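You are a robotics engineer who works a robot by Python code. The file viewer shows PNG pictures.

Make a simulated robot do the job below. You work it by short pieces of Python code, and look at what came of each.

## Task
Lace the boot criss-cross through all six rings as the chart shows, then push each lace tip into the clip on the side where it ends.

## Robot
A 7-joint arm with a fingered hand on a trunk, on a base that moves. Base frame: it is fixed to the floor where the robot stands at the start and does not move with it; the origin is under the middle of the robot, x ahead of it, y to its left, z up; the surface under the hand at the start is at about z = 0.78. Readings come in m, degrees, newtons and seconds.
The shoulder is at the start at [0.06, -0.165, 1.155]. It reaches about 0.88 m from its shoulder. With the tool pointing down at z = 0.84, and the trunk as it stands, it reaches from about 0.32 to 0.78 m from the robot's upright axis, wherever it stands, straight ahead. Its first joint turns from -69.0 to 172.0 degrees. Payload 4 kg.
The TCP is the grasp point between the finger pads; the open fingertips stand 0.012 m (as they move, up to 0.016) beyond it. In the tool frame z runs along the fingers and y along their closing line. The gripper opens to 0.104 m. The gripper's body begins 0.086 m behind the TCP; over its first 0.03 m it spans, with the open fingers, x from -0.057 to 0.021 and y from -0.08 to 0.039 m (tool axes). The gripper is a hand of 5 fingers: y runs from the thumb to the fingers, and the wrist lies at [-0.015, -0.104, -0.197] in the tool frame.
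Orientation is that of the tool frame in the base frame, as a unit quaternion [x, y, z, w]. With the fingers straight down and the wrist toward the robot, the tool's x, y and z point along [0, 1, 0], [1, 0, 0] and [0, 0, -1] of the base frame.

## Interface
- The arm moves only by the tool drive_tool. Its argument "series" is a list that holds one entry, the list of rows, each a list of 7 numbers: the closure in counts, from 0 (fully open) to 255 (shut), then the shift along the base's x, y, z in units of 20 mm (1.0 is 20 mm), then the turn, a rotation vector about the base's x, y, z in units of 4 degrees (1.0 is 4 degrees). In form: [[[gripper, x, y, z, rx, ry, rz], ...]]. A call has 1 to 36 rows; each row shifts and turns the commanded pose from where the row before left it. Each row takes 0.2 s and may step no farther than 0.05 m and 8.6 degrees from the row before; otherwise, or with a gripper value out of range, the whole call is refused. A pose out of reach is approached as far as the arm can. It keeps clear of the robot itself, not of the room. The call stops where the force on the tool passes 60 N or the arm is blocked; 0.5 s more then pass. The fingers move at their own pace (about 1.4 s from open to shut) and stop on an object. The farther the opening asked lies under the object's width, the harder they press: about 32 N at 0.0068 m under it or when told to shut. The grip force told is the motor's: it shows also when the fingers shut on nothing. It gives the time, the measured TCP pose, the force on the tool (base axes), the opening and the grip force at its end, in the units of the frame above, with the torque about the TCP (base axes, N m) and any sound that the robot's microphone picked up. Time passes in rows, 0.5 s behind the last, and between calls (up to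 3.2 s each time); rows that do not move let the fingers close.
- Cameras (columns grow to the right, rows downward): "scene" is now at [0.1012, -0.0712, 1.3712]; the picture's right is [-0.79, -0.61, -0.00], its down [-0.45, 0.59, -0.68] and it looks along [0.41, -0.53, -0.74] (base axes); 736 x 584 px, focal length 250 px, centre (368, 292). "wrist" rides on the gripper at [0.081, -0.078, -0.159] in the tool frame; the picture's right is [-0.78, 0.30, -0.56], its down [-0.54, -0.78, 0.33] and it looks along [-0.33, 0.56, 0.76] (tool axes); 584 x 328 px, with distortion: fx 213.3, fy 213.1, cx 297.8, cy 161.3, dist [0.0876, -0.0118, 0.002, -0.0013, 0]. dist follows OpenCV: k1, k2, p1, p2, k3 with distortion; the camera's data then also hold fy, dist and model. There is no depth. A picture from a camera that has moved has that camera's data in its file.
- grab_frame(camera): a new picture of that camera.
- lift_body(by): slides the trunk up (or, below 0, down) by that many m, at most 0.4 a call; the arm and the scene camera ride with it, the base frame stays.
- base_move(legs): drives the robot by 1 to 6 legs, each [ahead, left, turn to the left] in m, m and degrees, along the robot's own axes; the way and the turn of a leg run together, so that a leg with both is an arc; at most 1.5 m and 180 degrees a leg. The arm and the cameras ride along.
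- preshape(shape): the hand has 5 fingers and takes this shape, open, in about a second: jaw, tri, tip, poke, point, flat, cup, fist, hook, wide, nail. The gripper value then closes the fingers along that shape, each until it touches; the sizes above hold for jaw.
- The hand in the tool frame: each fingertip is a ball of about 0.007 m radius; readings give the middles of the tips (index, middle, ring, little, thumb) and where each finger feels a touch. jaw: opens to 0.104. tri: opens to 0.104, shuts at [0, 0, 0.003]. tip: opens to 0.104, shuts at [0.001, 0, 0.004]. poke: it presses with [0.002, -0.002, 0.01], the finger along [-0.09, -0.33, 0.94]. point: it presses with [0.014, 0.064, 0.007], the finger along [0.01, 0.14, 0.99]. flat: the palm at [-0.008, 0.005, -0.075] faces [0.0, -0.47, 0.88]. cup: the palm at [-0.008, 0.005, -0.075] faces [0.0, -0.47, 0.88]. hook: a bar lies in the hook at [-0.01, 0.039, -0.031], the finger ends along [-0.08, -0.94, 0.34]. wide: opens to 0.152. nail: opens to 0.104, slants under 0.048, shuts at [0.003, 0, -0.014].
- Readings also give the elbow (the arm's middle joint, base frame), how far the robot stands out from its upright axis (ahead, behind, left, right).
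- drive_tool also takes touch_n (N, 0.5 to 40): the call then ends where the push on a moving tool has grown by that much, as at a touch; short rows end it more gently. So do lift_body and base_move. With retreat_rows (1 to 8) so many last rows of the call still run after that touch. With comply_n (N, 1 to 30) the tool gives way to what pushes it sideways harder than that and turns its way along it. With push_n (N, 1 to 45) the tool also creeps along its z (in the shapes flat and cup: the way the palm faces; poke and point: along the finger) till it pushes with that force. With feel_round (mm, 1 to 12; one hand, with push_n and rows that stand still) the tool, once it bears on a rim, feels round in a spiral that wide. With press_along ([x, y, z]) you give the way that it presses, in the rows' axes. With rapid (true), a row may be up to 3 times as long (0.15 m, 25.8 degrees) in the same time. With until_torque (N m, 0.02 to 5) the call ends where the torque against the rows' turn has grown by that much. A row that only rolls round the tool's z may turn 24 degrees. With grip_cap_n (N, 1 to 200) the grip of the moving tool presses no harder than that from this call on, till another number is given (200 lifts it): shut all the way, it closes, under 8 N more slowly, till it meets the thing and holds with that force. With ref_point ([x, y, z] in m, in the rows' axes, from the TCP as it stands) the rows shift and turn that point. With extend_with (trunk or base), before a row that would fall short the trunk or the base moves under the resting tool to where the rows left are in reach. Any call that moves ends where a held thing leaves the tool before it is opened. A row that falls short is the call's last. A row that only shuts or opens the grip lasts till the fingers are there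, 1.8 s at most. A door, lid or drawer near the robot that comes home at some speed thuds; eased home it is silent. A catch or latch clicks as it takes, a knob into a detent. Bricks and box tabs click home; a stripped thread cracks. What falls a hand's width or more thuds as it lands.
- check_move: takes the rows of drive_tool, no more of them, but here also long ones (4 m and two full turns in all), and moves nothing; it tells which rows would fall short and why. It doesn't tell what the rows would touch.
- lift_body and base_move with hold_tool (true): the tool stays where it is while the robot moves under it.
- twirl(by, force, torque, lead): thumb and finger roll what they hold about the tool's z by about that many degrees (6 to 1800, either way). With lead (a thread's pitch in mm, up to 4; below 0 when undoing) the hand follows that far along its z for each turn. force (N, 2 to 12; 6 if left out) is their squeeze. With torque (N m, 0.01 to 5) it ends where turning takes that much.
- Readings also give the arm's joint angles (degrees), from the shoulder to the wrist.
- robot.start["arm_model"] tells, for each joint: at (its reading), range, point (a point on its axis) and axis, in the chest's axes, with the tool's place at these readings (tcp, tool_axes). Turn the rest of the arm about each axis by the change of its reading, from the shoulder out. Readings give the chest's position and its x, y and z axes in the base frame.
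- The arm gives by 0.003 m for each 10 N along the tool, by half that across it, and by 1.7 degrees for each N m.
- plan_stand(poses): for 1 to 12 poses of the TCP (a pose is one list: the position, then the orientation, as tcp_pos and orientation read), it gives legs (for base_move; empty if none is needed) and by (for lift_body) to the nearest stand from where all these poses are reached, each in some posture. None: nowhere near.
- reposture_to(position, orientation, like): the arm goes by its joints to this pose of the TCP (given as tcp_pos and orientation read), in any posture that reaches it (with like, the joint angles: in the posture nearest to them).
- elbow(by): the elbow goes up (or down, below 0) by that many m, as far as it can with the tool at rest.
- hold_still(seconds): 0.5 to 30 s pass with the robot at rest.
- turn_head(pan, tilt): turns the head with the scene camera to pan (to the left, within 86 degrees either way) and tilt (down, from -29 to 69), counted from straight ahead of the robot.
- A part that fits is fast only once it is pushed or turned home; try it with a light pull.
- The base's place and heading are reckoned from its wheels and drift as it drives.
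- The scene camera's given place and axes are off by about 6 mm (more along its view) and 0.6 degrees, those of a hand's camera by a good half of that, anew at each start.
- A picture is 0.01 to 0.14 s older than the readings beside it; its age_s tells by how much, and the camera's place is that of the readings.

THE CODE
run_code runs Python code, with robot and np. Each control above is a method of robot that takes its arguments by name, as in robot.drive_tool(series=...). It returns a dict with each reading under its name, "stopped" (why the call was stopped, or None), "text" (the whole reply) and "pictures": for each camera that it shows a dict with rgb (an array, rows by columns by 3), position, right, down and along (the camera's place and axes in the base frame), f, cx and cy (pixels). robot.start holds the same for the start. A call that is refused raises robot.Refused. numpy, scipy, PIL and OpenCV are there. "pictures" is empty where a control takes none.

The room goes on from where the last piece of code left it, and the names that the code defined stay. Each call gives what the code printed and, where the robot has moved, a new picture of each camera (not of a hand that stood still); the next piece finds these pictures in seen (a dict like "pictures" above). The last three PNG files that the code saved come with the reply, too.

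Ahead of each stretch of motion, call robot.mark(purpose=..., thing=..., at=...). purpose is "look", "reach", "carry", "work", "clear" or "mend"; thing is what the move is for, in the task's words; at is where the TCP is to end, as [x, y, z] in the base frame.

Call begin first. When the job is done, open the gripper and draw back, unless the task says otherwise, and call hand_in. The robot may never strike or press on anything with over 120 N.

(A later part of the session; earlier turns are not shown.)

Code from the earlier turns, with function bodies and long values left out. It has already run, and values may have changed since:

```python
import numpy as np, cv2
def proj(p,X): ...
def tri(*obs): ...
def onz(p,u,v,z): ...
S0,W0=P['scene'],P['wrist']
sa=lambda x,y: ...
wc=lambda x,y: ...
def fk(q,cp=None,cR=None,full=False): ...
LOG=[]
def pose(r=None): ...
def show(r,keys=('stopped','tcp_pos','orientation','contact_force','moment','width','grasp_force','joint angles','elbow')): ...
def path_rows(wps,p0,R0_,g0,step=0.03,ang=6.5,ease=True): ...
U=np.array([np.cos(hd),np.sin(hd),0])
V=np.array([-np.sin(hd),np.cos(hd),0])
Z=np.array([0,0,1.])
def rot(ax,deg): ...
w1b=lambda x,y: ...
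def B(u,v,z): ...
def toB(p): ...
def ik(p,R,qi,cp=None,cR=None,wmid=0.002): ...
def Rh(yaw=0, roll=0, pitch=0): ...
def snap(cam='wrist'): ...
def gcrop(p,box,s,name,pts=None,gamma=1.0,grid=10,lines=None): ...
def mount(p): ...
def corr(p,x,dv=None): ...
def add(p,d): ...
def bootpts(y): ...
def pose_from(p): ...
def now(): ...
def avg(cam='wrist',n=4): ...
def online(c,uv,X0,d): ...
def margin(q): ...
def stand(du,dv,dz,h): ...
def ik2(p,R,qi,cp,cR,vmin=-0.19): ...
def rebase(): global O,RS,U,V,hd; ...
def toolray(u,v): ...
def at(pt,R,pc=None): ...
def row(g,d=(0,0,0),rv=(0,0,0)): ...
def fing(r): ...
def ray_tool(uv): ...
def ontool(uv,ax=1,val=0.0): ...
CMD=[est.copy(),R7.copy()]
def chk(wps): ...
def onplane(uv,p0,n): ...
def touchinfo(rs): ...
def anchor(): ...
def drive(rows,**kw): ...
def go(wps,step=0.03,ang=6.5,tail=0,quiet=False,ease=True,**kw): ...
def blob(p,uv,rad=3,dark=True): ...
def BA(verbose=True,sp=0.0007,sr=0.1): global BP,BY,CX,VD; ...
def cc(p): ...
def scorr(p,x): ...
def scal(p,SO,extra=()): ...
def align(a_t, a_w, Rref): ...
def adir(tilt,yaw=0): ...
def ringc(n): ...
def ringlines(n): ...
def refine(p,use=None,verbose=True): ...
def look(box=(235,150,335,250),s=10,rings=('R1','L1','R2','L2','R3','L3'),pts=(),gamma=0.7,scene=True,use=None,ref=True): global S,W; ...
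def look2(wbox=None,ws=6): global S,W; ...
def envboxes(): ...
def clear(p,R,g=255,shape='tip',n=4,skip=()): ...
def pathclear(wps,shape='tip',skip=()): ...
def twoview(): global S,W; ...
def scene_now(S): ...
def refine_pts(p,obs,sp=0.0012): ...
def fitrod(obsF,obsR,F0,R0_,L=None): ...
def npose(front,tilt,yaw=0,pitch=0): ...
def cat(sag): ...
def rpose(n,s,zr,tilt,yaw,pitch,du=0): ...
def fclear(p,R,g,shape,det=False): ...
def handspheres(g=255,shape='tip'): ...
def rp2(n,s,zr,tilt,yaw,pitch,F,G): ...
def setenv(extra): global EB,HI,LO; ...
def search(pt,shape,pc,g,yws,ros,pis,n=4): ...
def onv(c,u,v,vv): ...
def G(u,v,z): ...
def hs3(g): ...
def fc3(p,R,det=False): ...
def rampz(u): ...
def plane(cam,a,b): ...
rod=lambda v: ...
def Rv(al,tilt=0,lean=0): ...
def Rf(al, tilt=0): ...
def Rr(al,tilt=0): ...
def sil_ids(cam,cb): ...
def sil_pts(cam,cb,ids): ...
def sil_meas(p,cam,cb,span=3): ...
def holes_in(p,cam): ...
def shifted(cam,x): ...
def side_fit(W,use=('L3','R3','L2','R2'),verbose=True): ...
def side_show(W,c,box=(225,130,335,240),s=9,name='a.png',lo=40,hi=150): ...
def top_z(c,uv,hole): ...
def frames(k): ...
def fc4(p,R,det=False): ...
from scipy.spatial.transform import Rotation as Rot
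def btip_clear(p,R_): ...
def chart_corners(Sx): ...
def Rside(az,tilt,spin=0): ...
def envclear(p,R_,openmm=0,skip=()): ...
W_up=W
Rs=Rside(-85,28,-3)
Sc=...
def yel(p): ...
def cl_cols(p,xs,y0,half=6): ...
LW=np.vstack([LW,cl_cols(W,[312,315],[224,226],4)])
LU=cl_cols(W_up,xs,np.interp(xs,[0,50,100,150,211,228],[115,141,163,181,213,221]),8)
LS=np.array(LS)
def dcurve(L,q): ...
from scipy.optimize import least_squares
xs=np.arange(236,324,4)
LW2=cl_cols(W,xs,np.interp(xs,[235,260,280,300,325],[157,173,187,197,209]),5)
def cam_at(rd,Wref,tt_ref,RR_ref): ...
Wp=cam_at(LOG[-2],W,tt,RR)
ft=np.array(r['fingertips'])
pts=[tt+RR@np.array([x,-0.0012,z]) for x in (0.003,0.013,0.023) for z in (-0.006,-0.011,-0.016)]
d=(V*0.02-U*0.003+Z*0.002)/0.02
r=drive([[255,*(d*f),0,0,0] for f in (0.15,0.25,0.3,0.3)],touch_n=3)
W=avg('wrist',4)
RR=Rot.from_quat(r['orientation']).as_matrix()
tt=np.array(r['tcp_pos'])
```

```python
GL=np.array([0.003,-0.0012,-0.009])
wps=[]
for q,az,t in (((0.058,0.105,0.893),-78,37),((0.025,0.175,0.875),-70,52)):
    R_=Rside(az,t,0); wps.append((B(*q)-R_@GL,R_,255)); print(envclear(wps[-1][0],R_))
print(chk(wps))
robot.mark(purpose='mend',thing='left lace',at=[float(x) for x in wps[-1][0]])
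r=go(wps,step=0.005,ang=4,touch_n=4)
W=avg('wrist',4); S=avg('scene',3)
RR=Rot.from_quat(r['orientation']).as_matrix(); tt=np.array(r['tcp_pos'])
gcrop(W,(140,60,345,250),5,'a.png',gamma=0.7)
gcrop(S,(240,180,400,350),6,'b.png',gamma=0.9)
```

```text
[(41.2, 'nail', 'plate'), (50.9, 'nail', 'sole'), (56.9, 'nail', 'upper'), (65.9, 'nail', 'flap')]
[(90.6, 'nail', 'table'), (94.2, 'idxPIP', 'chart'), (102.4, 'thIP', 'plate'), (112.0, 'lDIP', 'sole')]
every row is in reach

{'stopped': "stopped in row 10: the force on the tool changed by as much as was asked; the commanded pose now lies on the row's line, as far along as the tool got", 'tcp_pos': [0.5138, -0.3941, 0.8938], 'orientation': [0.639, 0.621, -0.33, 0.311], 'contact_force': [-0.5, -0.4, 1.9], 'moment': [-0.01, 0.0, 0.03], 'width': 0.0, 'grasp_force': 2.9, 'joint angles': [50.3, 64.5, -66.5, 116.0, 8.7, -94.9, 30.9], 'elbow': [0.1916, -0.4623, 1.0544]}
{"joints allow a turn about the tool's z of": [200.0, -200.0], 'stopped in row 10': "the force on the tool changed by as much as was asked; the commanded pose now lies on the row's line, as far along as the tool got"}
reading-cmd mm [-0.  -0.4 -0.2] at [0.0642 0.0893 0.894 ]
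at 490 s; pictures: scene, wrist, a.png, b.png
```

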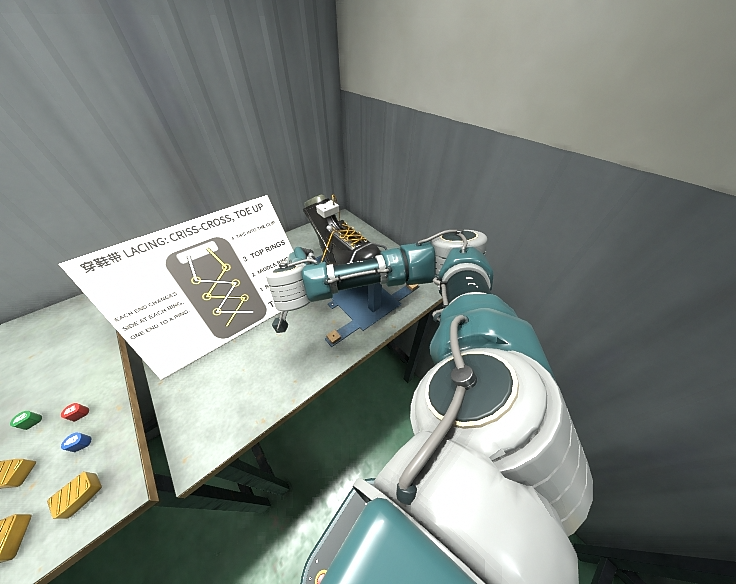

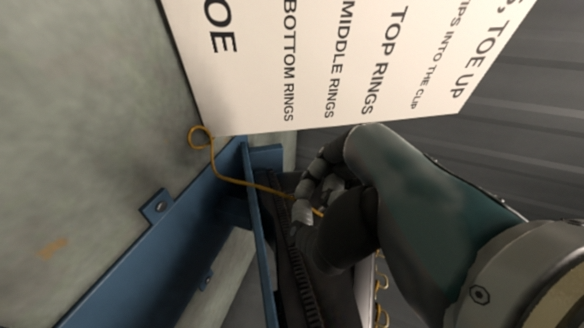

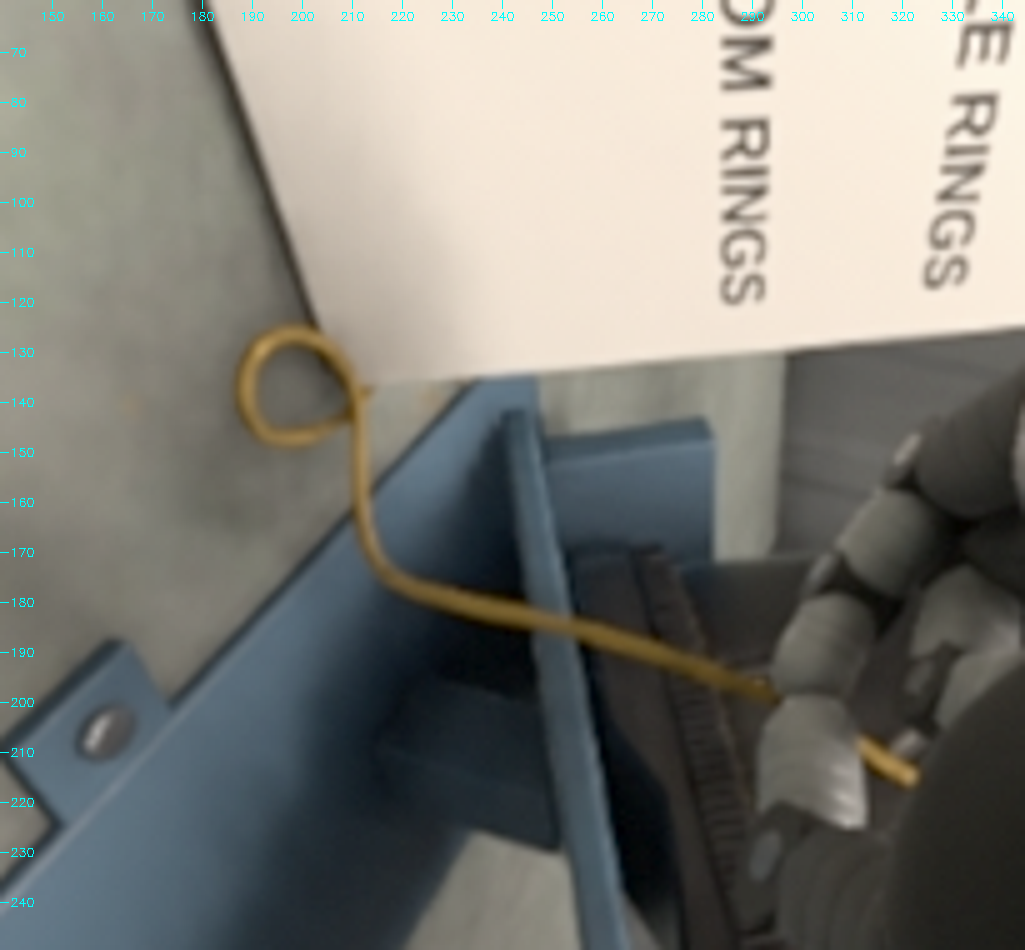

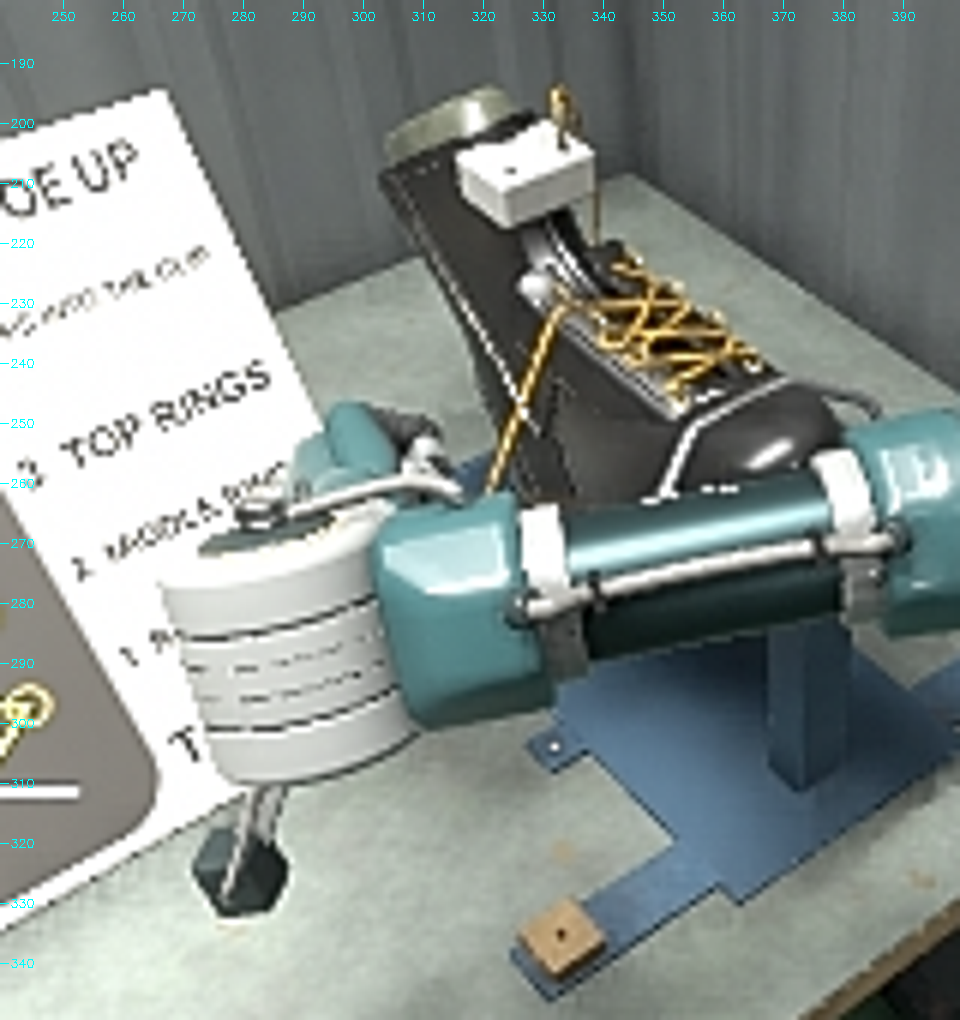

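```python
FE=B(0.082,0.03,0.979)
def pose_for(q,extra=10):
    d=B(*q)-FE; d/=np.linalg.norm(d)
    az=np.degrees(np.arctan2(-(d@V),-(d@U))); t=np.degrees(np.arccos(-d[2]))+extra
    R_=Rside(az,t,0); return B(*q)-R_@GL,R_,az,t
q0=toB(CMD[0]+CMD[1]@GL); print(q0,np.linalg.norm(B(*q0)-FE))
wps=[]
for q in (tuple(q0+np.array([0,0.001,0.001])),(0.05,0.125,0.89)):
    p_,R_,az,t=pose_for(q); wps.append((p_,R_,255)); print(az,t,envclear(p_,R_))
print(chk(wps))
robot.mark(purpose='mend',thing='left lace',at=[float(x) for x in wps[-1][0]])
r=go(wps,step=0.005,ang=4,touch_n=4,grip_cap_n=1)
W=avg('wrist',4); S=avg('scene',3)
RR=Rot.from_quat(r['orientation']).as_matrix(); tt=np.array(r['tcp_pos'])
print(np.linalg.norm(tt+RR@GL-FE))
gcrop(W,(140,60,345,250),5,'a.png',gamma=0.7)
gcrop(S,(240,180,400,350),6,'b.png',gamma=0.9)
```

```text
[0.0613 0.098  0.8969] 0.10855003420530338
-73.3148634729594 51.60822890772059 [(35.3, 'thIP', 'plate'), (41.5, 'lDIP', 'upper'), (43.1, 'nail', 'sole'), (50.2, 'lDIP', 'flap')]
-71.38430799266894 58.40045064755658 [(52.7, 'thIP', 'plate'), (61.0, 'lDIP', 'upper'), (66.4, 'thIP', 'sole'), (70.0, 'lDIP', 'flap')]
every row is in reach

{'stopped': "stopped in row 8: the force on the tool changed by as much as was asked; the commanded pose now lies on the row's line, as far along as the tool got", 'tcp_pos': [0.5142, -0.3921, 0.8913], 'orientation': [0.645, 0.697, -0.211, 0.231], 'contact_force': [-0.4, -1.0, 1.4], 'moment': [0.07, 0.01, 0.0], 'width': 0.0, 'grasp_force': 1.3, 'joint angles': [48.2, 74.3, -60.1, 118.1, 25.4, -75.6, 33.2], 'elbow': [0.1446, -0.4865, 1.0911]}
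{"joints allow a turn about the tool's z of": [60.0, -210.0], 'stopped in row 8': "the force on the tool changed by as much as was asked; the commanded pose now lies on the row's line, as far along as the tool got"}
reading-cmd mm [-0.  -0.8  0.2] at [0.064  0.0917 0.8911]
0.10879859622495124
at 492 s; pictures: scene, wrist, a.png, b.png
```

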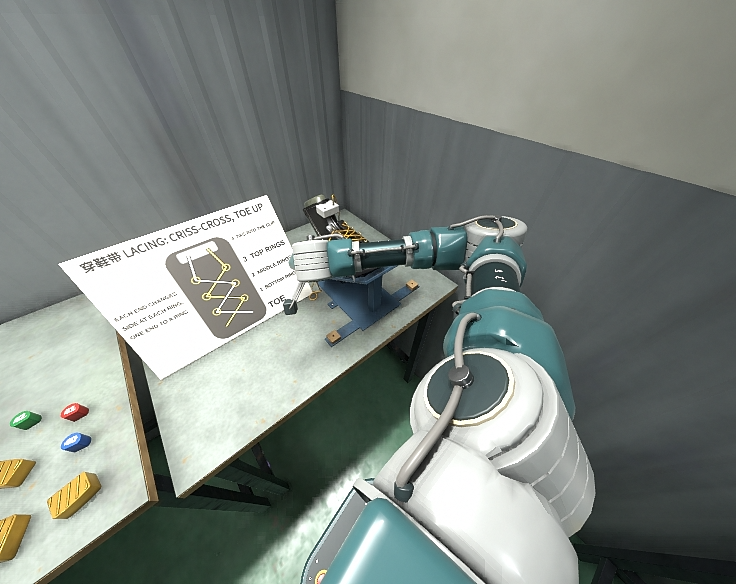

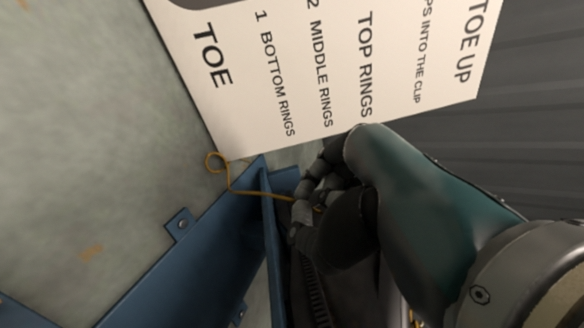

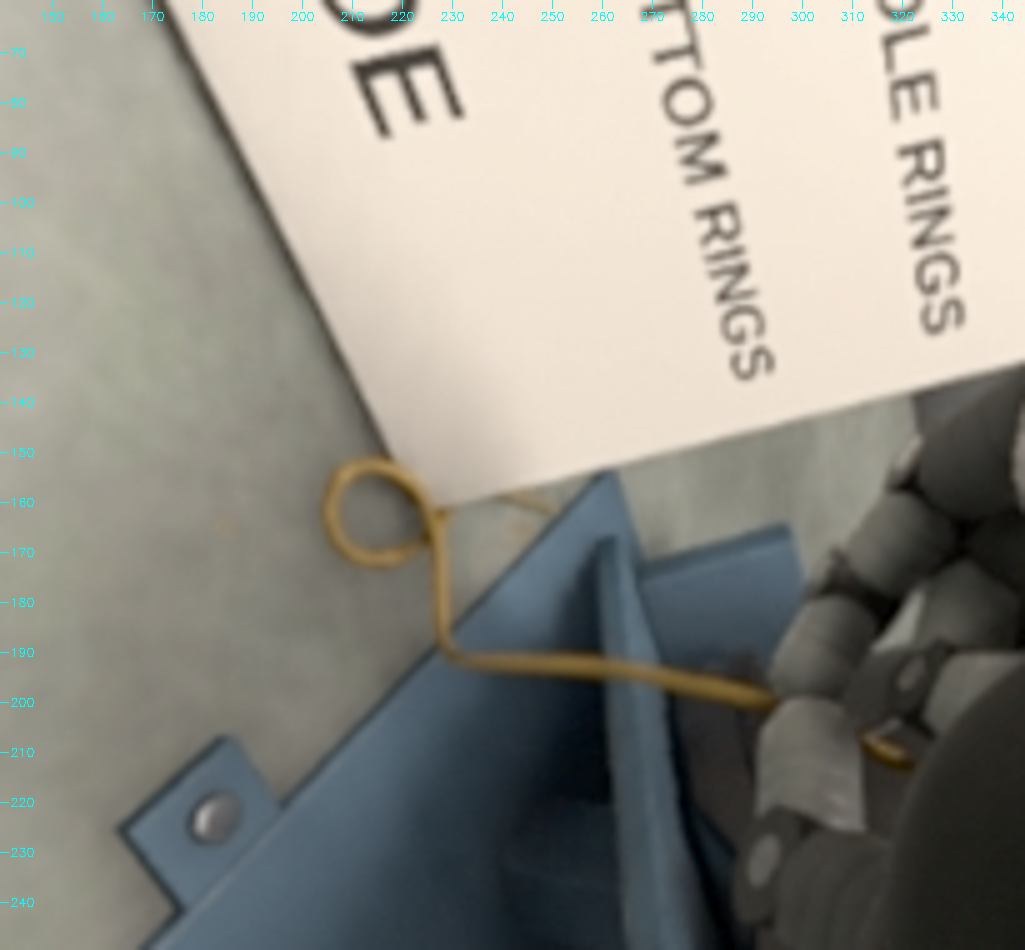

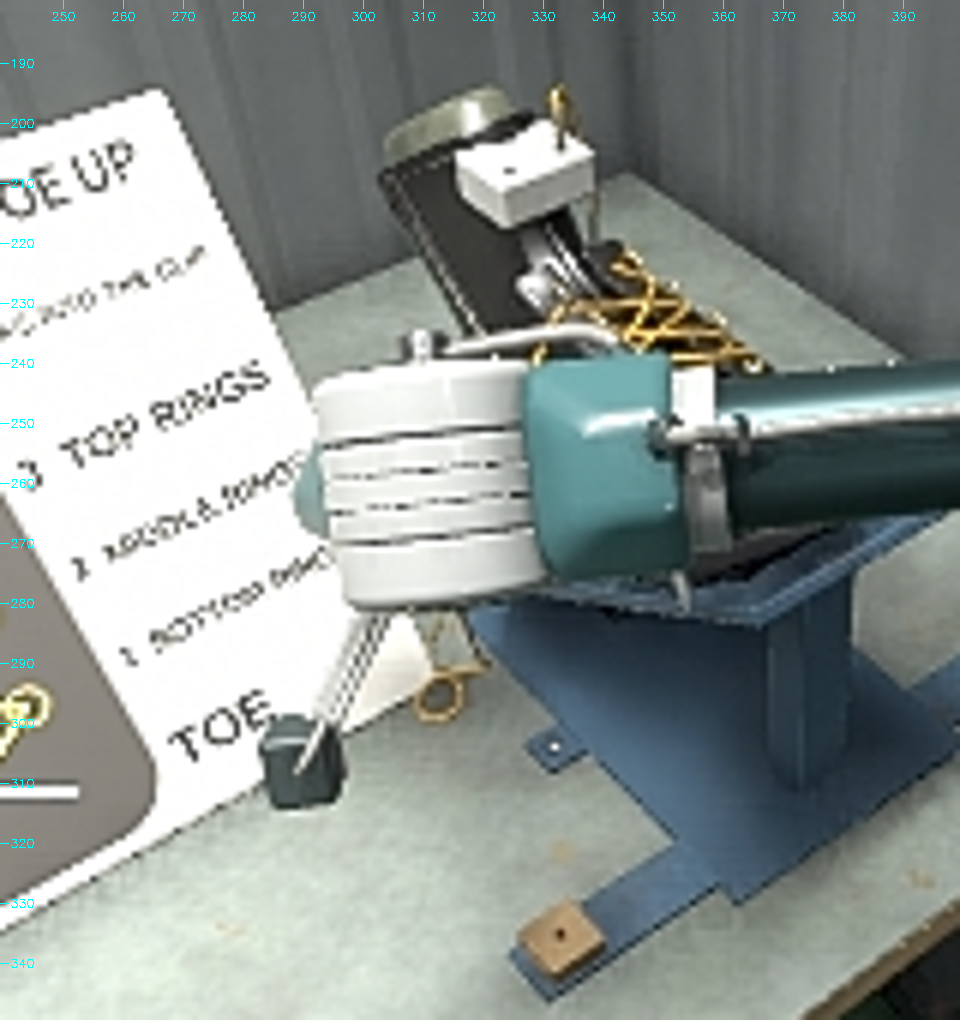

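```python
Ra=Rside(-80,42,0)
pa=B(0.060,0.064,0.893)-Ra@GL
print(envclear(pa,Ra),np.linalg.norm(B(0.060,0.064,0.893)-FE))
pb=B(0.066,0.090,0.868)-Ra@GL
pc=B(0.072,0.098,0.835)-Ra@GL
for p_ in (pb,pc,B(0.075,0.07,0.815)-Ra@GL,B(0.085,0.07,0.815)-Ra@GL): print(envclear(p_,Ra,14))
print(chk([(pa,Ra,255),(pb,Ra,208),(pc,Ra,208),(B(0.075,0.07,0.815)-Ra@GL,Ra,208)]))
```

```text
[(10.1, 'nail', 'sole'), (10.3, 'thIP', 'plate'), (15.4, 'lDIP', 'upper'), (24.4, 'lDIP', 'flap')] 0.09505787710652912
[(19.9, 'nail', 'plate'), (34.9, 'nail', 'sole'), (40.9, 'nail', 'upper'), (49.0, 'idx3', 'chart')]
[(28.1, 'idx3', 'chart'), (31.5, 'nail', 'plate'), (43.8, 'lDIP', 'sole'), (49.4, 'lDIP', 'upper')]
[(4.7, 'rDIP', 'plate'), (15.4, 'lDIP', 'sole'), (18.7, 'idxPIP', 'chart'), (21.4, 'lDIP', 'upper')]
[(7.7, 'nail', 'plate'), (10.7, 'idxPIP', 'chart'), (15.4, 'lDIP', 'sole'), (21.4, 'lDIP', 'upper')]
every row is in reach
at 492 s; pictures: scene, wrist
```

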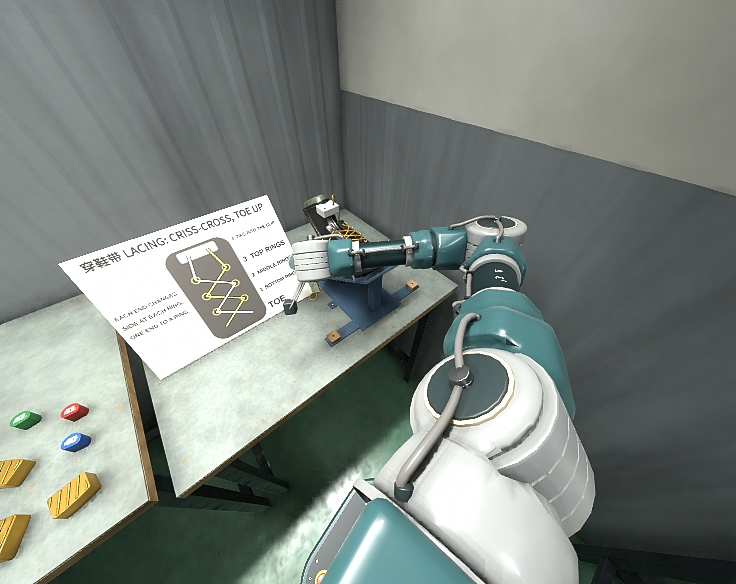

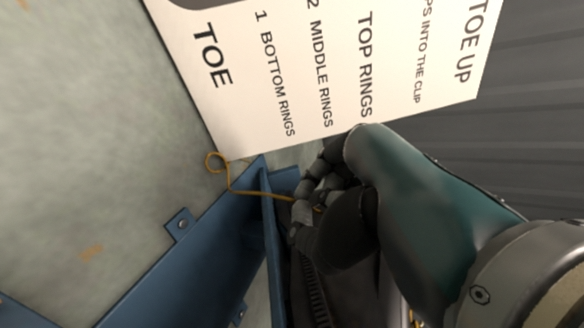

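```python
SH=np.array([0.0617,-0.168,1.155]); WT=np.array([-0.015,-0.104,-0.197])
def swivel(rd):
    R_=Rot.from_quat(rd['orientation']).as_matrix(); w=np.array(rd['tcp_pos'])+R_@WT; e=np.array(rd['elbow'])
    n=(w-SH)/np.linalg.norm(w-SH); a=-Z+n*(n@Z); a/=np.linalg.norm(a); b=np.cross(n,a); q=e-SH
    return np.degrees(np.arctan2(q@b,q@a)),np.linalg.norm(q),np.linalg.norm(w-e)
def fore_clear(w,e):
    seg=w+(e-w)*np.linspace(0,1,30)[:,None]
    ob=[B(-0.095,v,0.963) for v in np.linspace(-0.06,0.06,9)]+[B(u,0.06,0.9632-0.663*(u+0.0945)) for u in np.linspace(-0.095,0.05,10)]+[B(-0.07,v,0.99) for v in (-0.03,0,0.03)]+[B(-0.03,0.055,0.97)]
    d=np.linalg.norm(seg[:,None]-np.array(ob)[None],axis=2); return round(d.min()*1000),round(d.min(1).argmin()/29,2)
def elbow_for(p,R_,sw,L1,L2):
    w=p+R_@WT; D=np.linalg.norm(w-SH); n=(w-SH)/D; a=-Z+n*(n@Z); a/=np.linalg.norm(a); b=np.cross(n,a)
    x=(L1*L1-L2*L2+D*D)/(2*D); h=np.sqrt(L1*L1-x*x); s=np.radians(sw)
    return w,SH+n*x+h*(np.cos(s)*a+np.sin(s)*b)
for l in LOG:
    if l['time_s']>443 and 'elbow' in l:
        R_=Rot.from_quat(l['orientation']).as_matrix(); w=np.array(l['tcp_pos'])+R_@WT
        print(l['time_s'],np.round(swivel(l),3),np.round(toB(w),3),fore_clear(w,np.array(l['elbow'])))
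sw,L1,L2=swivel(LOG[-1])
for az,t in ((-80,42),(-80,50),(-85,55),(-90,50),(-95,45)):
    R_=Rside(az,t); p_=B(0.08,0.072,0.815)-R_@GL
    print(az,t,[fore_clear(*elbow_for(p_,R_,s_,L1,L2)) for s_ in (sw,sw*0.92,sw*0.85)],envclear(p_,R_,14))
```

```text
444.1 [-86.542   0.335   0.318] [-0.061  0.216  0.996] (83, np.float64(0.45))
445.6 [-88.054   0.332   0.32 ] [-0.052  0.206  0.98 ] (72, np.float64(0.41))
447.2 [-88.613   0.335   0.319] [-0.052  0.205  0.972] (68, np.float64(0.41))
448.7 [-89.7     0.335   0.317] [-0.054  0.207  0.969] (68, np.float64(0.41))
450.3 [-88.269   0.337   0.32 ] [-0.053  0.2    1.005] (83, np.float64(0.41))
454.4 [-83.494   0.337   0.32 ] [-0.022  0.136  1.183] (183, np.float64(0.41))
456.8 [-91.775   0.338   0.321] [-0.027  0.164  1.082] (123, np.float64(0.34))
458.5 [-89.362   0.338   0.322] [-0.029  0.161  1.092] (126, np.float64(0.34))
464.0 [-77.422   0.338   0.32 ] [-0.024 -0.028  1.258] (242, np.float64(0.38))
467.2 [-78.03    0.336   0.327] [ 0.095 -0.136  1.166] (171, np.float64(0.62))
468.6 [-77.61    0.336   0.326] [ 0.096 -0.136  1.156] (163, np.float64(0.62))
470.6 [-80.771   0.336   0.324] [ 0.072 -0.137  1.155] (172, np.float64(0.52))
472.3 [-83.009   0.334   0.327] [ 0.047 -0.128  1.158] (180, np.float64(0.41))
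474.2 [-83.124   0.334   0.327] [ 0.048 -0.128  1.158] (180, np.float64(0.41))
475.7 [-80.449   0.336   0.324] [ 0.043 -0.128  1.179] (193, np.float64(0.45))
479.5 [-89.853   0.336   0.32 ] [-0.046  0.178  1.054] (111, np.float64(0.38))
481.2 [-81.886   0.337   0.318] [-0.026  0.22   1.024] (86, np.float64(0.52))
483.0 [-84.994   0.337   0.321] [-0.031  0.193  1.009] (76, np.float64(0.41))
483.9 [-86.806   0.34    0.322] [-0.029  0.19   1.006] (74, np.float64(0.41))
485.4 [-85.636   0.338   0.323] [-0.03   0.19   1.006] (73, np.float64(0.41))
486.6 [-84.413   0.335   0.32 ] [-0.033  0.21   1.009] (80, np.float64(0.45))
489.2 [-83.276   0.337   0.318] [-0.064  0.218  1.023] (95, np.float64(0.45))
491.7 [-87.248   0.335   0.322] [-0.067  0.16   1.058] (113, np.float64(0.28))
-80 42 [(48, np.float64(0.38)), (49, np.float64(0.38)), (52, np.float64(0.38))] [(7.8, 'rDIP', 'plate'), (13.9, 'idxPIP', 'chart'), (17.4, 'lDIP', 'sole'), (23.4, 'lDIP', 'upper')]
-80 50 [(46, np.float64(0.31)), (43, np.float64(0.34)), (43, np.float64(0.34))] [(3.7, 'rDIP', 'plate'), (9.5, 'lDIP', 'sole'), (15.5, 'lDIP', 'upper'), (15.6, 'idxPIP', 'chart')]
-85 55 [(48, np.float64(0.34)), (43, np.float64(0.34)), (40, np.float64(0.34))] [(1.4, 'rDIP', 'plate'), (4.3, 'lDIP', 'sole'), (8.9, 'lPIP', 'upper'), (16.6, 'lPIP', 'shaft')]
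-90 50 [(50, np.float64(0.41)), (45, np.float64(0.41)), (44, np.float64(0.41))] [(3.3, 'rDIP', 'plate'), (8.2, 'lPIP', 'sole'), (12.4, 'lPIP', 'upper'), (16.6, 'idxPIP', 'chart')]
-95 45 [(51, np.float64(0.48)), (46, np.float64(0.48)), (46, np.float64(0.48))] [(6.0, 'rDIP', 'plate'), (11.6, 'lPIP', 'sole'), (15.9, 'lPIP', 'upper'), (16.4, 'idxPIP', 'chart')]
at 492 s; pictures: none, as the robot has not moved
```

```python
res=[]
for az in (-70,-80,-90,-100,-110):
  for t in (28,32,36,42,48):
    for spin in (-24,-16,-8,0,8,16):
      R_=Rside(az,t,spin); p_=B(0.08,0.074,0.817)-R_@GL
      e=envclear(p_,R_,14)
      if e[0][0]<4: continue
      res.append((min(fore_clear(*elbow_for(p_,R_,s_,L1,L2))[0] for s_ in (-89,-83)),az,t,spin,e[:2]))
res.sort(key=lambda x:-x[0])
for x in res[:14]:
    R_=Rside(*x[1:4]); p_=B(0.08,0.074,0.817)-R_@GL
    print(x,[np.round(toB(a),3) for a in elbow_for(p_,R_,-86,L1,L2)],chk([(pa,Ra,255),(p_-R_[:,2]*0.03,R_,208),(p_,R_,208)]).strip()[:60])
```

```text
(65, -70, 32, 16, [(4.6, 'cam', 'table'), (12.0, 'rDIP', 'plate')]) [array([-0.074,  0.194,  0.907]), array([-0.264, -0.045,  1.011])] every row is in reach
(61, -70, 36, 16, [(9.5, 'rDIP', 'plate'), (18.1, 'cam', 'table')]) [array([-0.072,  0.188,  0.919]), array([-0.266, -0.049,  1.017])] every row is in reach
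(60, -70, 28, 0, [(9.4, 'cam', 'table'), (14.7, 'nail', 'plate')]) [array([-0.07 ,  0.187,  0.921]), array([-0.266, -0.05 ,  1.018])] every row is in reach
(60, -70, 32, 8, [(12.6, 'cam', 'table'), (13.3, 'nail', 'plate')]) [array([-0.072,  0.186,  0.92 ]), array([-0.267, -0.05 ,  1.017])] every row is in reach
(60, -110, 48, -24, [(9.3, 'rDIP', 'plate'), (10.1, 'lDIP', 'sole')]) [array([0.027, 0.181, 0.996]), array([-0.211, -0.027,  1.058])] every row is in reach
(58, -80, 32, 16, [(4.6, 'cam', 'table'), (8.7, 'nail', 'plate')]) [array([-0.051,  0.219,  0.907]), array([-0.234, -0.024,  1.012])] every row is in reach
(58, -110, 42, -24, [(9.0, 'idxPIP', 'chart'), (10.6, 'idx2', 'plate')]) [array([0.033, 0.198, 0.986]), array([-0.199, -0.014,  1.053])] every row is in reach
(57, -100, 48, -24, [(7.5, 'idxPIP', 'chart'), (10.7, 'rDIP', 'plate')]) [array([0.009, 0.17 , 0.996]), array([-0.227, -0.04 ,  1.057])] every row is in reach
(57, -110, 48, -16, [(7.4, 'idxDIP', 'plate'), (8.5, 'lPIP', 'sole')]) [array([0.023, 0.192, 0.987]), array([-0.207, -0.022,  1.053])] every row is in reach
(56, -70, 32, 0, [(14.5, 'nail', 'plate'), (15.9, 'idx3', 'chart')]) [array([-0.068,  0.18 ,  0.932]), array([-0.269, -0.054,  1.023])] every row is in reach
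(56, -70, 36, 8, [(11.3, 'rDIP', 'plate'), (18.4, 'idx3', 'chart')]) [array([-0.069,  0.179,  0.93 ]), array([-0.27 , -0.055,  1.022])] every row is in reach
(55, -70, 28, -8, [(14.1, 'idx3', 'chart'), (15.9, 'nail', 'plate')]) [array([-0.065,  0.182,  0.934]), array([-0.266, -0.053,  1.024])] every row is in reach
(55, -70, 42, 16, [(5.9, 'rDIP', 'plate'), (16.4, 'lDIP', 'sole')]) [array([-0.068,  0.177,  0.935]), array([-0.271, -0.056,  1.024])] every row is in reach
(55, -80, 28, 0, [(9.4, 'cam', 'table'), (11.6, 'idxPIP', 'chart')]) [array([-0.049,  0.211,  0.921]), array([-0.237, -0.03 ,  1.018])] every row is in reach
at 492 s; pictures: scene, wrist
```

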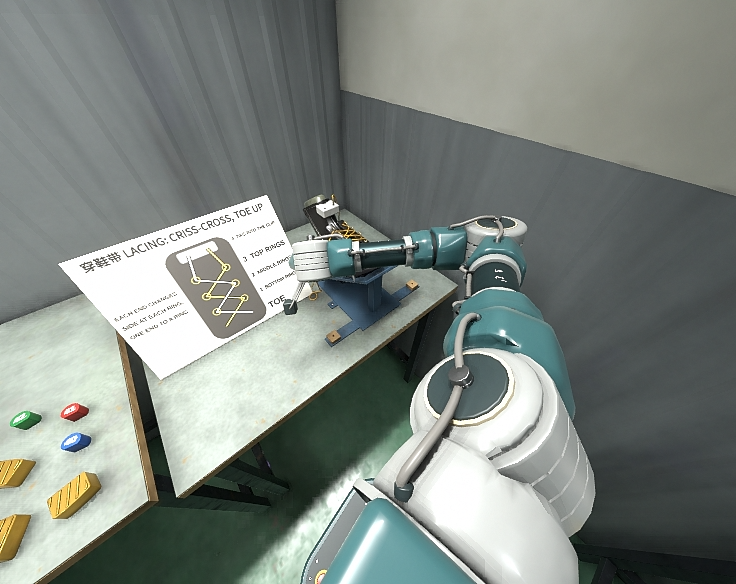

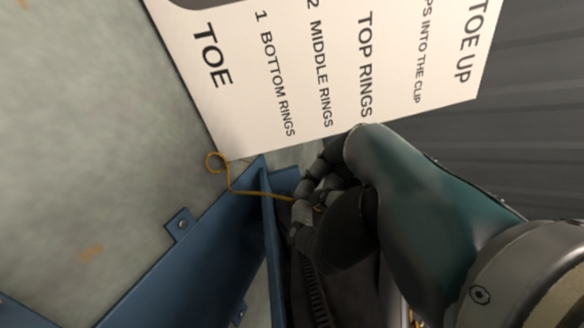

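```python
for az in (-55,-60,-65):
  for t in (33,38):
    R_=Rside(az,t,0); p_=B(0.08,0.074,0.817)-R_@GL
    print(az,t,min(fore_clear(*elbow_for(p_,R_,s_,L1,L2))[0] for s_ in (-89,-83)),envclear(p_,R_,14))
Rb=Rside(-62,35,0)
Ra=Rside(-74,42,0)
pa=B(0.060,0.066,0.893)-Ra@GL
pb=B(0.060,0.088,0.872)-Rside(-69,39)@GL
pc=B(0.066,0.100,0.835)-Rb@GL
for p_,R_ in ((pa,Ra),(pb,Rside(-69,39)),(pc,Rb)): print(envclear(p_,R_,14),fore_clear(*elbow_for(p_,R_,-86,L1,L2)))
print(chk([(pa,Ra,255),(pb,Rside(-69,39),208),(pc,Rb,208)]))
robot.mark(purpose='mend',thing='left lace',at=[float(x) for x in pa])
r=go([(pa,Ra,255)],step=0.012,ang=5,grip_cap_n=3)
r=drive([[208,0,0,0,0,0,0]])
robot.mark(purpose='mend',thing='left lace',at=[float(x) for x in pc])
r=go([(pb,Rside(-69,39),208),(pc,Rb,208)],step=0.014,ang=5)
W=avg('wrist',4); S=avg('scene',4)
RR=Rot.from_quat(r['orientation']).as_matrix(); tt=np.array(r['tcp_pos'])
print(fore_clear(tt+RR@WT,np.array(r['elbow'])))
gcrop(W,(160,80,365,270),5,'a.png',gamma=0.7)
gcrop(S,(240,180,400,350),6,'b.png',gamma=0.9)
```

```text
-55 33 51 [(13.7, 'thM', 'plate'), (21.5, 'thM', 'upper'), (22.6, 'idx3', 'chart'), (25.3, 'cam', 'table')]
-55 38 41 [(9.7, 'thM', 'plate'), (19.1, 'thM', 'upper'), (22.7, 'idx3', 'chart'), (23.2, 'lDIP', 'sole')]
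-60 33 53 [(14.2, 'rDIP', 'plate'), (20.1, 'idx3', 'chart'), (24.5, 'thIP', 'upper'), (25.3, 'cam', 'table')]
-60 38 46 [(11.9, 'rDIP', 'plate'), (20.3, 'idx3', 'chart'), (23.0, 'thIP', 'upper'), (23.3, 'lDIP', 'sole')]
-65 33 55 [(14.6, 'rDIP', 'plate'), (17.8, 'idx3', 'chart'), (25.3, 'cam', 'table'), (27.4, 'thIP', 'upper')]
-65 38 48 [(12.1, 'rDIP', 'plate'), (18.2, 'idx3', 'chart'), (23.4, 'lDIP', 'sole'), (26.0, 'thIP', 'upper')]
[(5.0, 'thIP', 'plate'), (8.7, 'nail', 'sole'), (14.7, 'nail', 'upper'), (23.7, 'nail', 'flap')] (94, np.float64(0.24))
[(14.2, 'nail', 'plate'), (29.1, 'nail', 'sole'), (35.1, 'nail', 'upper'), (44.1, 'nail', 'flap')] (85, np.float64(0.28))
[(29.4, 'nail', 'plate'), (40.0, 'idx3', 'chart'), (43.5, 'thIP', 'upper'), (46.4, 'nail', 'sole')] (73, np.float64(0.28))
every row is in reach

{'stopped': None, 'tcp_pos': [0.5088, -0.4253, 0.8869], 'orientation': [0.626, 0.667, -0.278, 0.293], 'contact_force': [0.9, -0.3, -0.7], 'moment': [0.0, 0.02, -0.01], 'width': 0.0, 'grasp_force': 2.9, 'joint angles': [46.3, 74.2, -62.7, 117.4, 14.9, -79.5, 31.7], 'elbow': [0.1487, -0.4884, 1.0857]}
{"joints allow a turn about the tool's z of": [210.0, -220.0]}
reading-cmd mm [ 2.4 -1.2 -2.3] at [0.0636 0.058  0.8892]
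{'stopped': None, 'tcp_pos': [0.5223, -0.3901, 0.831], 'orientation': [0.538, 0.707, -0.278, 0.365], 'contact_force': [0.1, -0.2, -0.2], 'moment': [0.02, 0.03, 0.01], 'width': 0.0197, 'grasp_force': 0.0, 'joint angles': [40.3, 69.2, -68.3, 114.9, -1.7, -72.4, 31.6], 'elbow': [0.1553, -0.4756, 1.0564]}
{"joints allow a turn about the tool's z of": [210.0, -230.0]}
reading-cmd mm [ 0.8  2.  -1.3] at [0.0713 0.0925 0.8323]
(71, np.float64(0.31))
at 496 s; pictures: scene, wrist, a.png, b.png
```

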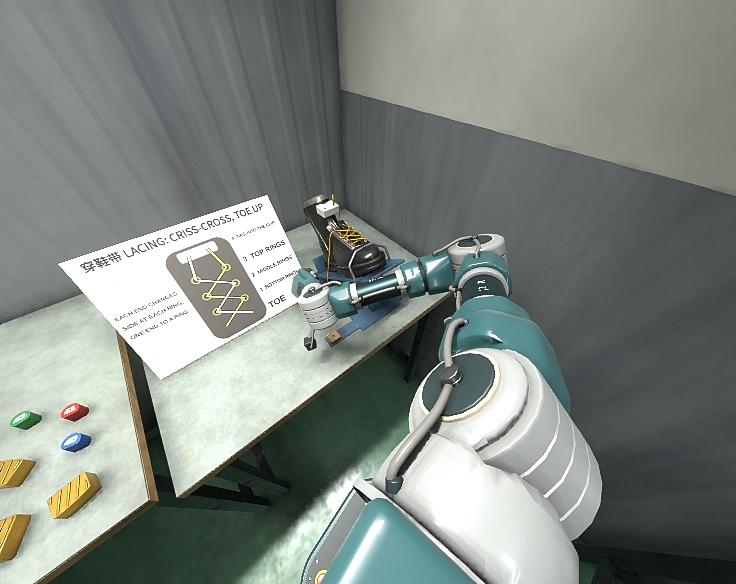

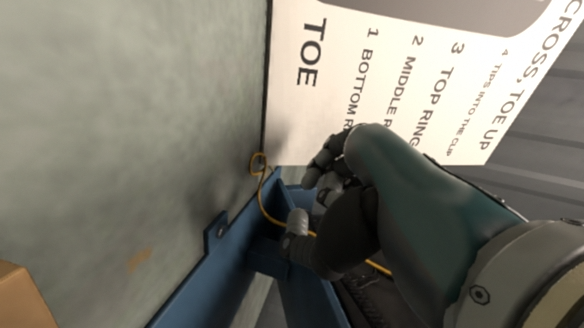

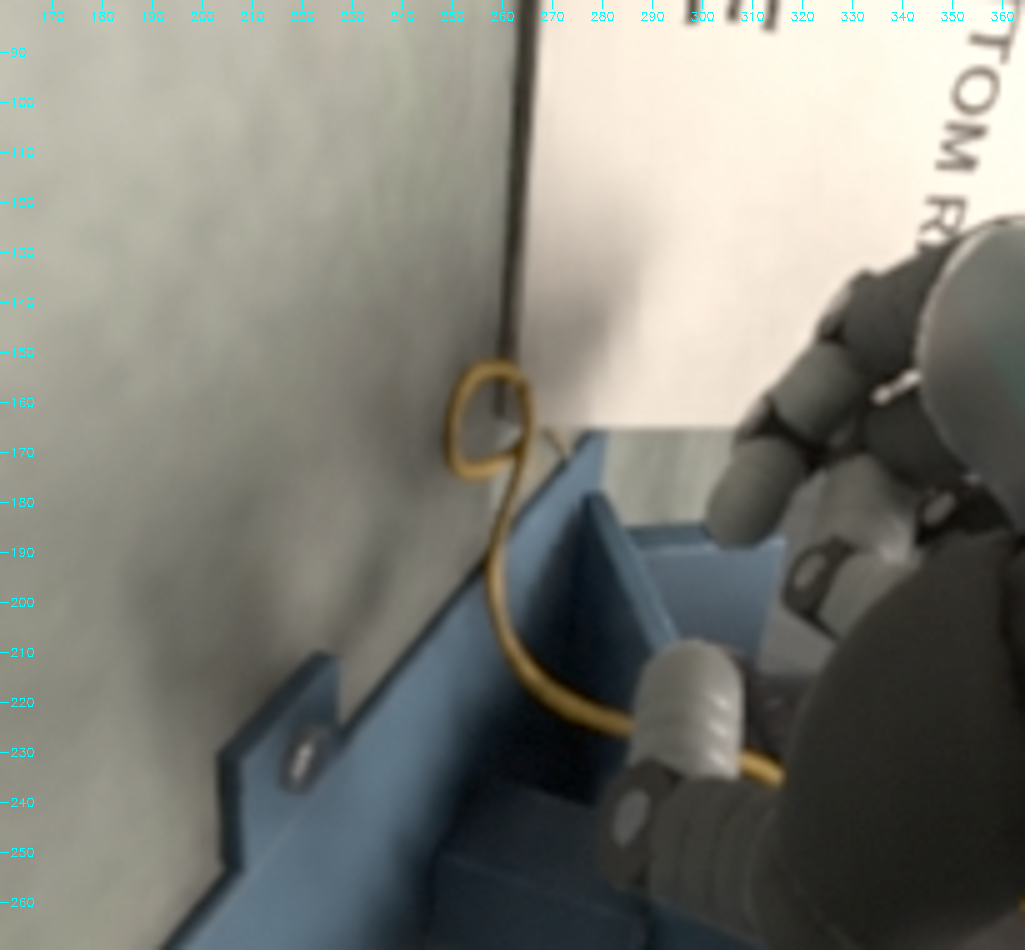

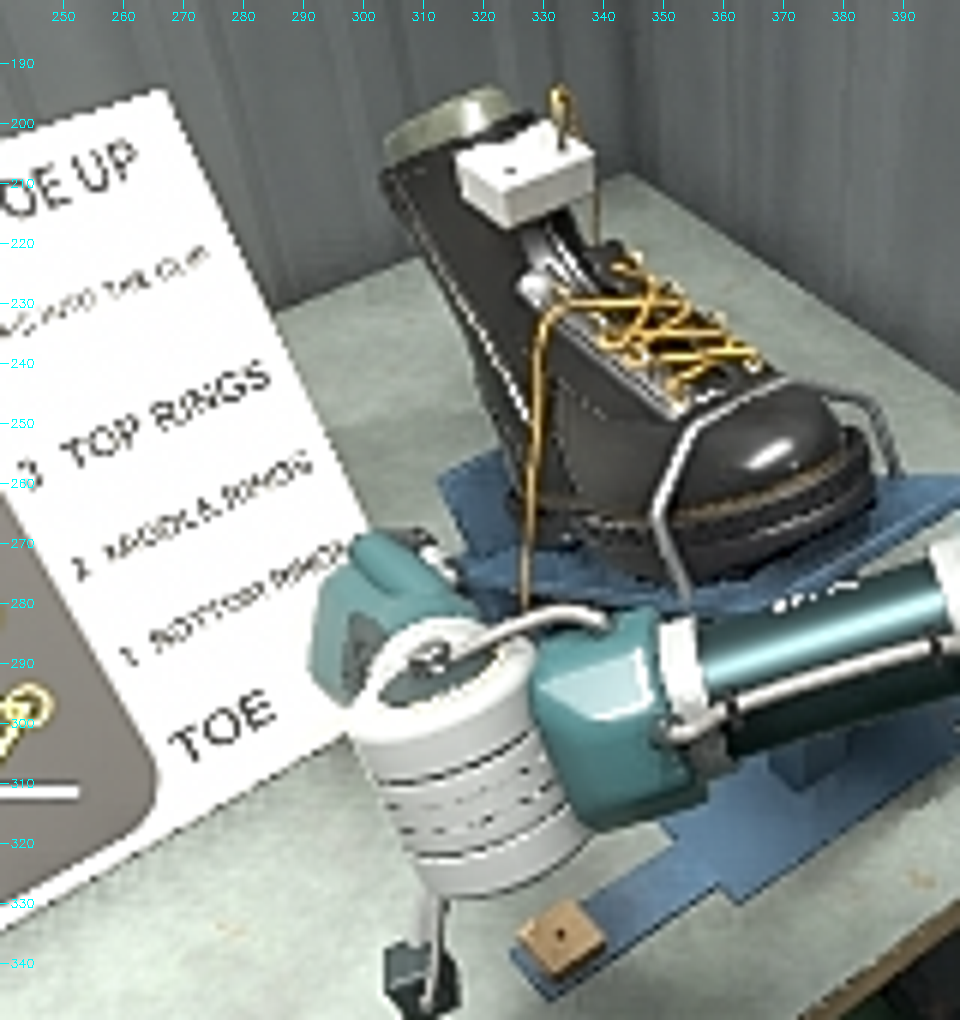

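```python
W_1=W; Sc=scene_now(S)
gcrop(W,(240,150,400,290),6,'a.png',gamma=0.6)
for v_ in (0.055,0.06,0.065,0.07,0.075,0.08,0.09):
    print(v_,[tuple(np.round(toB(onv(W,a,b,v_))[[0,2]],3).tolist()) for a,b in ((388,274),(368,262),(314,234.5),(285,225),(270,219),(260,207),(258,192))],'|',[tuple(np.round(toB(onv(Sc,a,b,v_))[[0,2]],3).tolist()) for a,b in ((328,260),(327.3,272),(327,280))])
```

```text
scene shift [-0.0824 -0.5986]
0.055 [(0.065, 0.922), (0.07, 0.906), (0.081, 0.854), (0.081, 0.823), (0.083, 0.806), (0.096, 0.789), (0.12, 0.776)] | [(0.07, 0.908), (0.084, 0.852), (0.094, 0.811)]
0.06 [(0.06, 0.92), (0.065, 0.904), (0.076, 0.854), (0.076, 0.825), (0.078, 0.808), (0.09, 0.792), (0.113, 0.778)] | [(0.06, 0.917), (0.075, 0.862), (0.084, 0.821)]
0.065 [(0.055, 0.918), (0.06, 0.903), (0.071, 0.854), (0.071, 0.826), (0.072, 0.81), (0.084, 0.794), (0.107, 0.781)] | [(0.051, 0.926), (0.065, 0.872), (0.075, 0.832)]
0.07 [(0.051, 0.916), (0.056, 0.901), (0.065, 0.854), (0.066, 0.827), (0.067, 0.811), (0.079, 0.796), (0.101, 0.784)] | [(0.042, 0.935), (0.056, 0.882), (0.065, 0.843)]
0.075 [(0.046, 0.914), (0.051, 0.899), (0.06, 0.854), (0.061, 0.828), (0.062, 0.813), (0.073, 0.798), (0.094, 0.786)] | [(0.032, 0.944), (0.046, 0.892), (0.055, 0.854)]
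0.08 [(0.042, 0.912), (0.046, 0.898), (0.055, 0.854), (0.056, 0.829), (0.057, 0.814), (0.068, 0.8), (0.088, 0.789)] | [(0.023, 0.952), (0.036, 0.902), (0.045, 0.865)]
0.09 [(0.033, 0.908), (0.037, 0.895), (0.045, 0.855), (0.045, 0.831), (0.047, 0.818), (0.057, 0.804), (0.075, 0.794)] | [(0.005, 0.97), (0.017, 0.922), (0.026, 0.886)]
at 496 s; pictures: a.png
```

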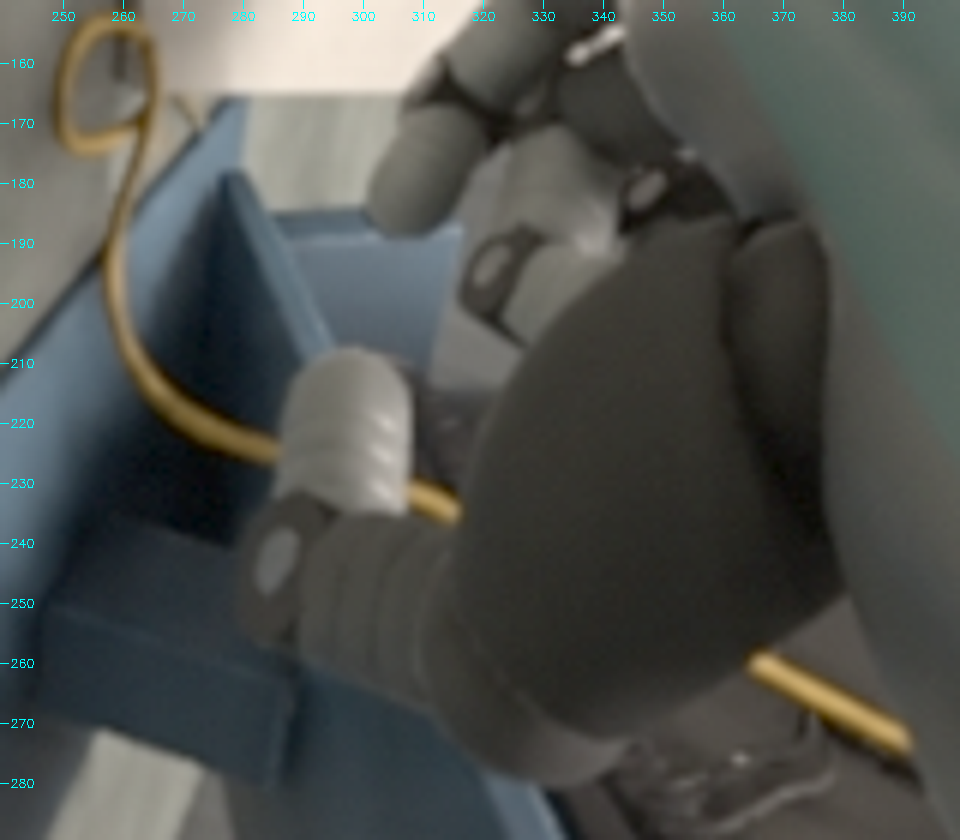

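```python
sw,L1,L2=swivel(r); print(sw,L1,L2)
res=[]
for az in (-56,-62,-68,-74):
  for t in (27,30,33,36):
    for spin in (0,6,12,18):
      R_=Rside(az,t,spin); p_=B(0.069,0.066,0.815)-R_@GL
      e=envclear(p_,R_,14)
      if e[0][0]<7: continue
      res.append((fore_clear(*elbow_for(p_,R_,sw,L1,L2))[0],az,t,spin,e[:3]))
res.sort(key=lambda x:-x[0])
for x in res[:12]: print(x)
```

```text
-91.75249578968278 0.336304445406242 0.3205692750104352
(61, -62, 30, 0, [(7.0, 'rDIP', 'plate'), (13.8, 'cam', 'table'), (22.0, 'rDIP', 'sole')])
(60, -68, 30, 0, [(7.4, 'rDIP', 'plate'), (13.8, 'cam', 'table'), (22.4, 'rDIP', 'sole')])
(58, -74, 30, 0, [(7.7, 'rDIP', 'plate'), (13.8, 'cam', 'table'), (22.7, 'rDIP', 'sole')])
at 496 s; pictures: none, as the robot has not moved
```

```python
Sc0=scene_now(S0)
print([np.round(toB(onz(Sc0,a,b,0.797)),3) for a,b in ((326,335),(332,341),(340,336),(334,330))])
def blockclear(p,R_):
    q=toB(p+R_@np.array([0.087,-0.088,-0.172])); d=np.maximum(np.array([-0.095,0.135,0.78])-q,q-np.array([-0.055,0.18,0.80]))
    return round(np.linalg.norm(np.maximum(d,0))*1000)
Rb=Rside(-74,31,0)
Q=B(0.069,0.067,0.816)
pq=Q-Rb@GL; pm=pq-Rb[:,2]*0.016
for p_ in (pm,pq): print(envclear(p_,Rb,14),fore_clear(*elbow_for(p_,Rb,sw,L1,L2)),blockclear(p_,Rb))
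print(chk([(pm,Rb,208),(pq,Rb,208)]))
robot.mark(purpose='mend',thing='left lace',at=[float(x) for x in pm])
r=go([(pm,Rb,208)],step=0.008,ang=4)
W=avg('wrist',4); S=avg('scene',3)
RR=Rot.from_quat(r['orientation']).as_matrix(); tt=np.array(r['tcp_pos'])
print(fore_clear(tt+RR@WT,np.array(r['elbow'])),toB(tt+RR@GL))
gcrop(W,(220,130,360,260),7,'a.png',gamma=0.6)
gcrop(S,(240,180,420,360),5,'b.png',gamma=0.9)
```

```text
scene shift [-0.0329 -0.187 ]
[array([-0.062,  0.162,  0.797]), array([-0.087,  0.16 ,  0.797]), array([-0.088,  0.135,  0.797]), array([-0.062,  0.137,  0.797])]
[(20.3, 'nail', 'plate'), (26.2, 'cam', 'table'), (30.2, 'idx3', 'chart'), (36.1, 'thIP', 'upper')] (64, np.float64(0.38)) 63
[(8.1, 'rDIP', 'plate'), (17.9, 'cam', 'table'), (23.0, 'rDIP', 'sole'), (24.6, 'idxPIP', 'chart')] (57, np.float64(0.38)) 48
every row is in reach

{'stopped': None, 'tcp_pos': [0.5164, -0.4109, 0.8224], 'orientation': [0.598, 0.635, -0.334, 0.357], 'contact_force': [0.3, -0.3, -0.1], 'moment': [-0.01, -0.01, 0.0], 'width': 0.0197, 'grasp_force': 0.1, 'joint angles': [39.7, 63.6, -67.9, 109.8, -4.3, -84.5, 34.1], 'elbow': [0.1744, -0.462, 1.0318]}
{"joints allow a turn about the tool's z of": [180.0, -230.0]}
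reading-cmd mm [1.8 1.1 0.2] at [0.0689 0.0716 0.8222]
(64, np.float64(0.38)) [0.0667 0.0816 0.8245]
at 497 s; pictures: scene, wrist, a.png, b.png
```

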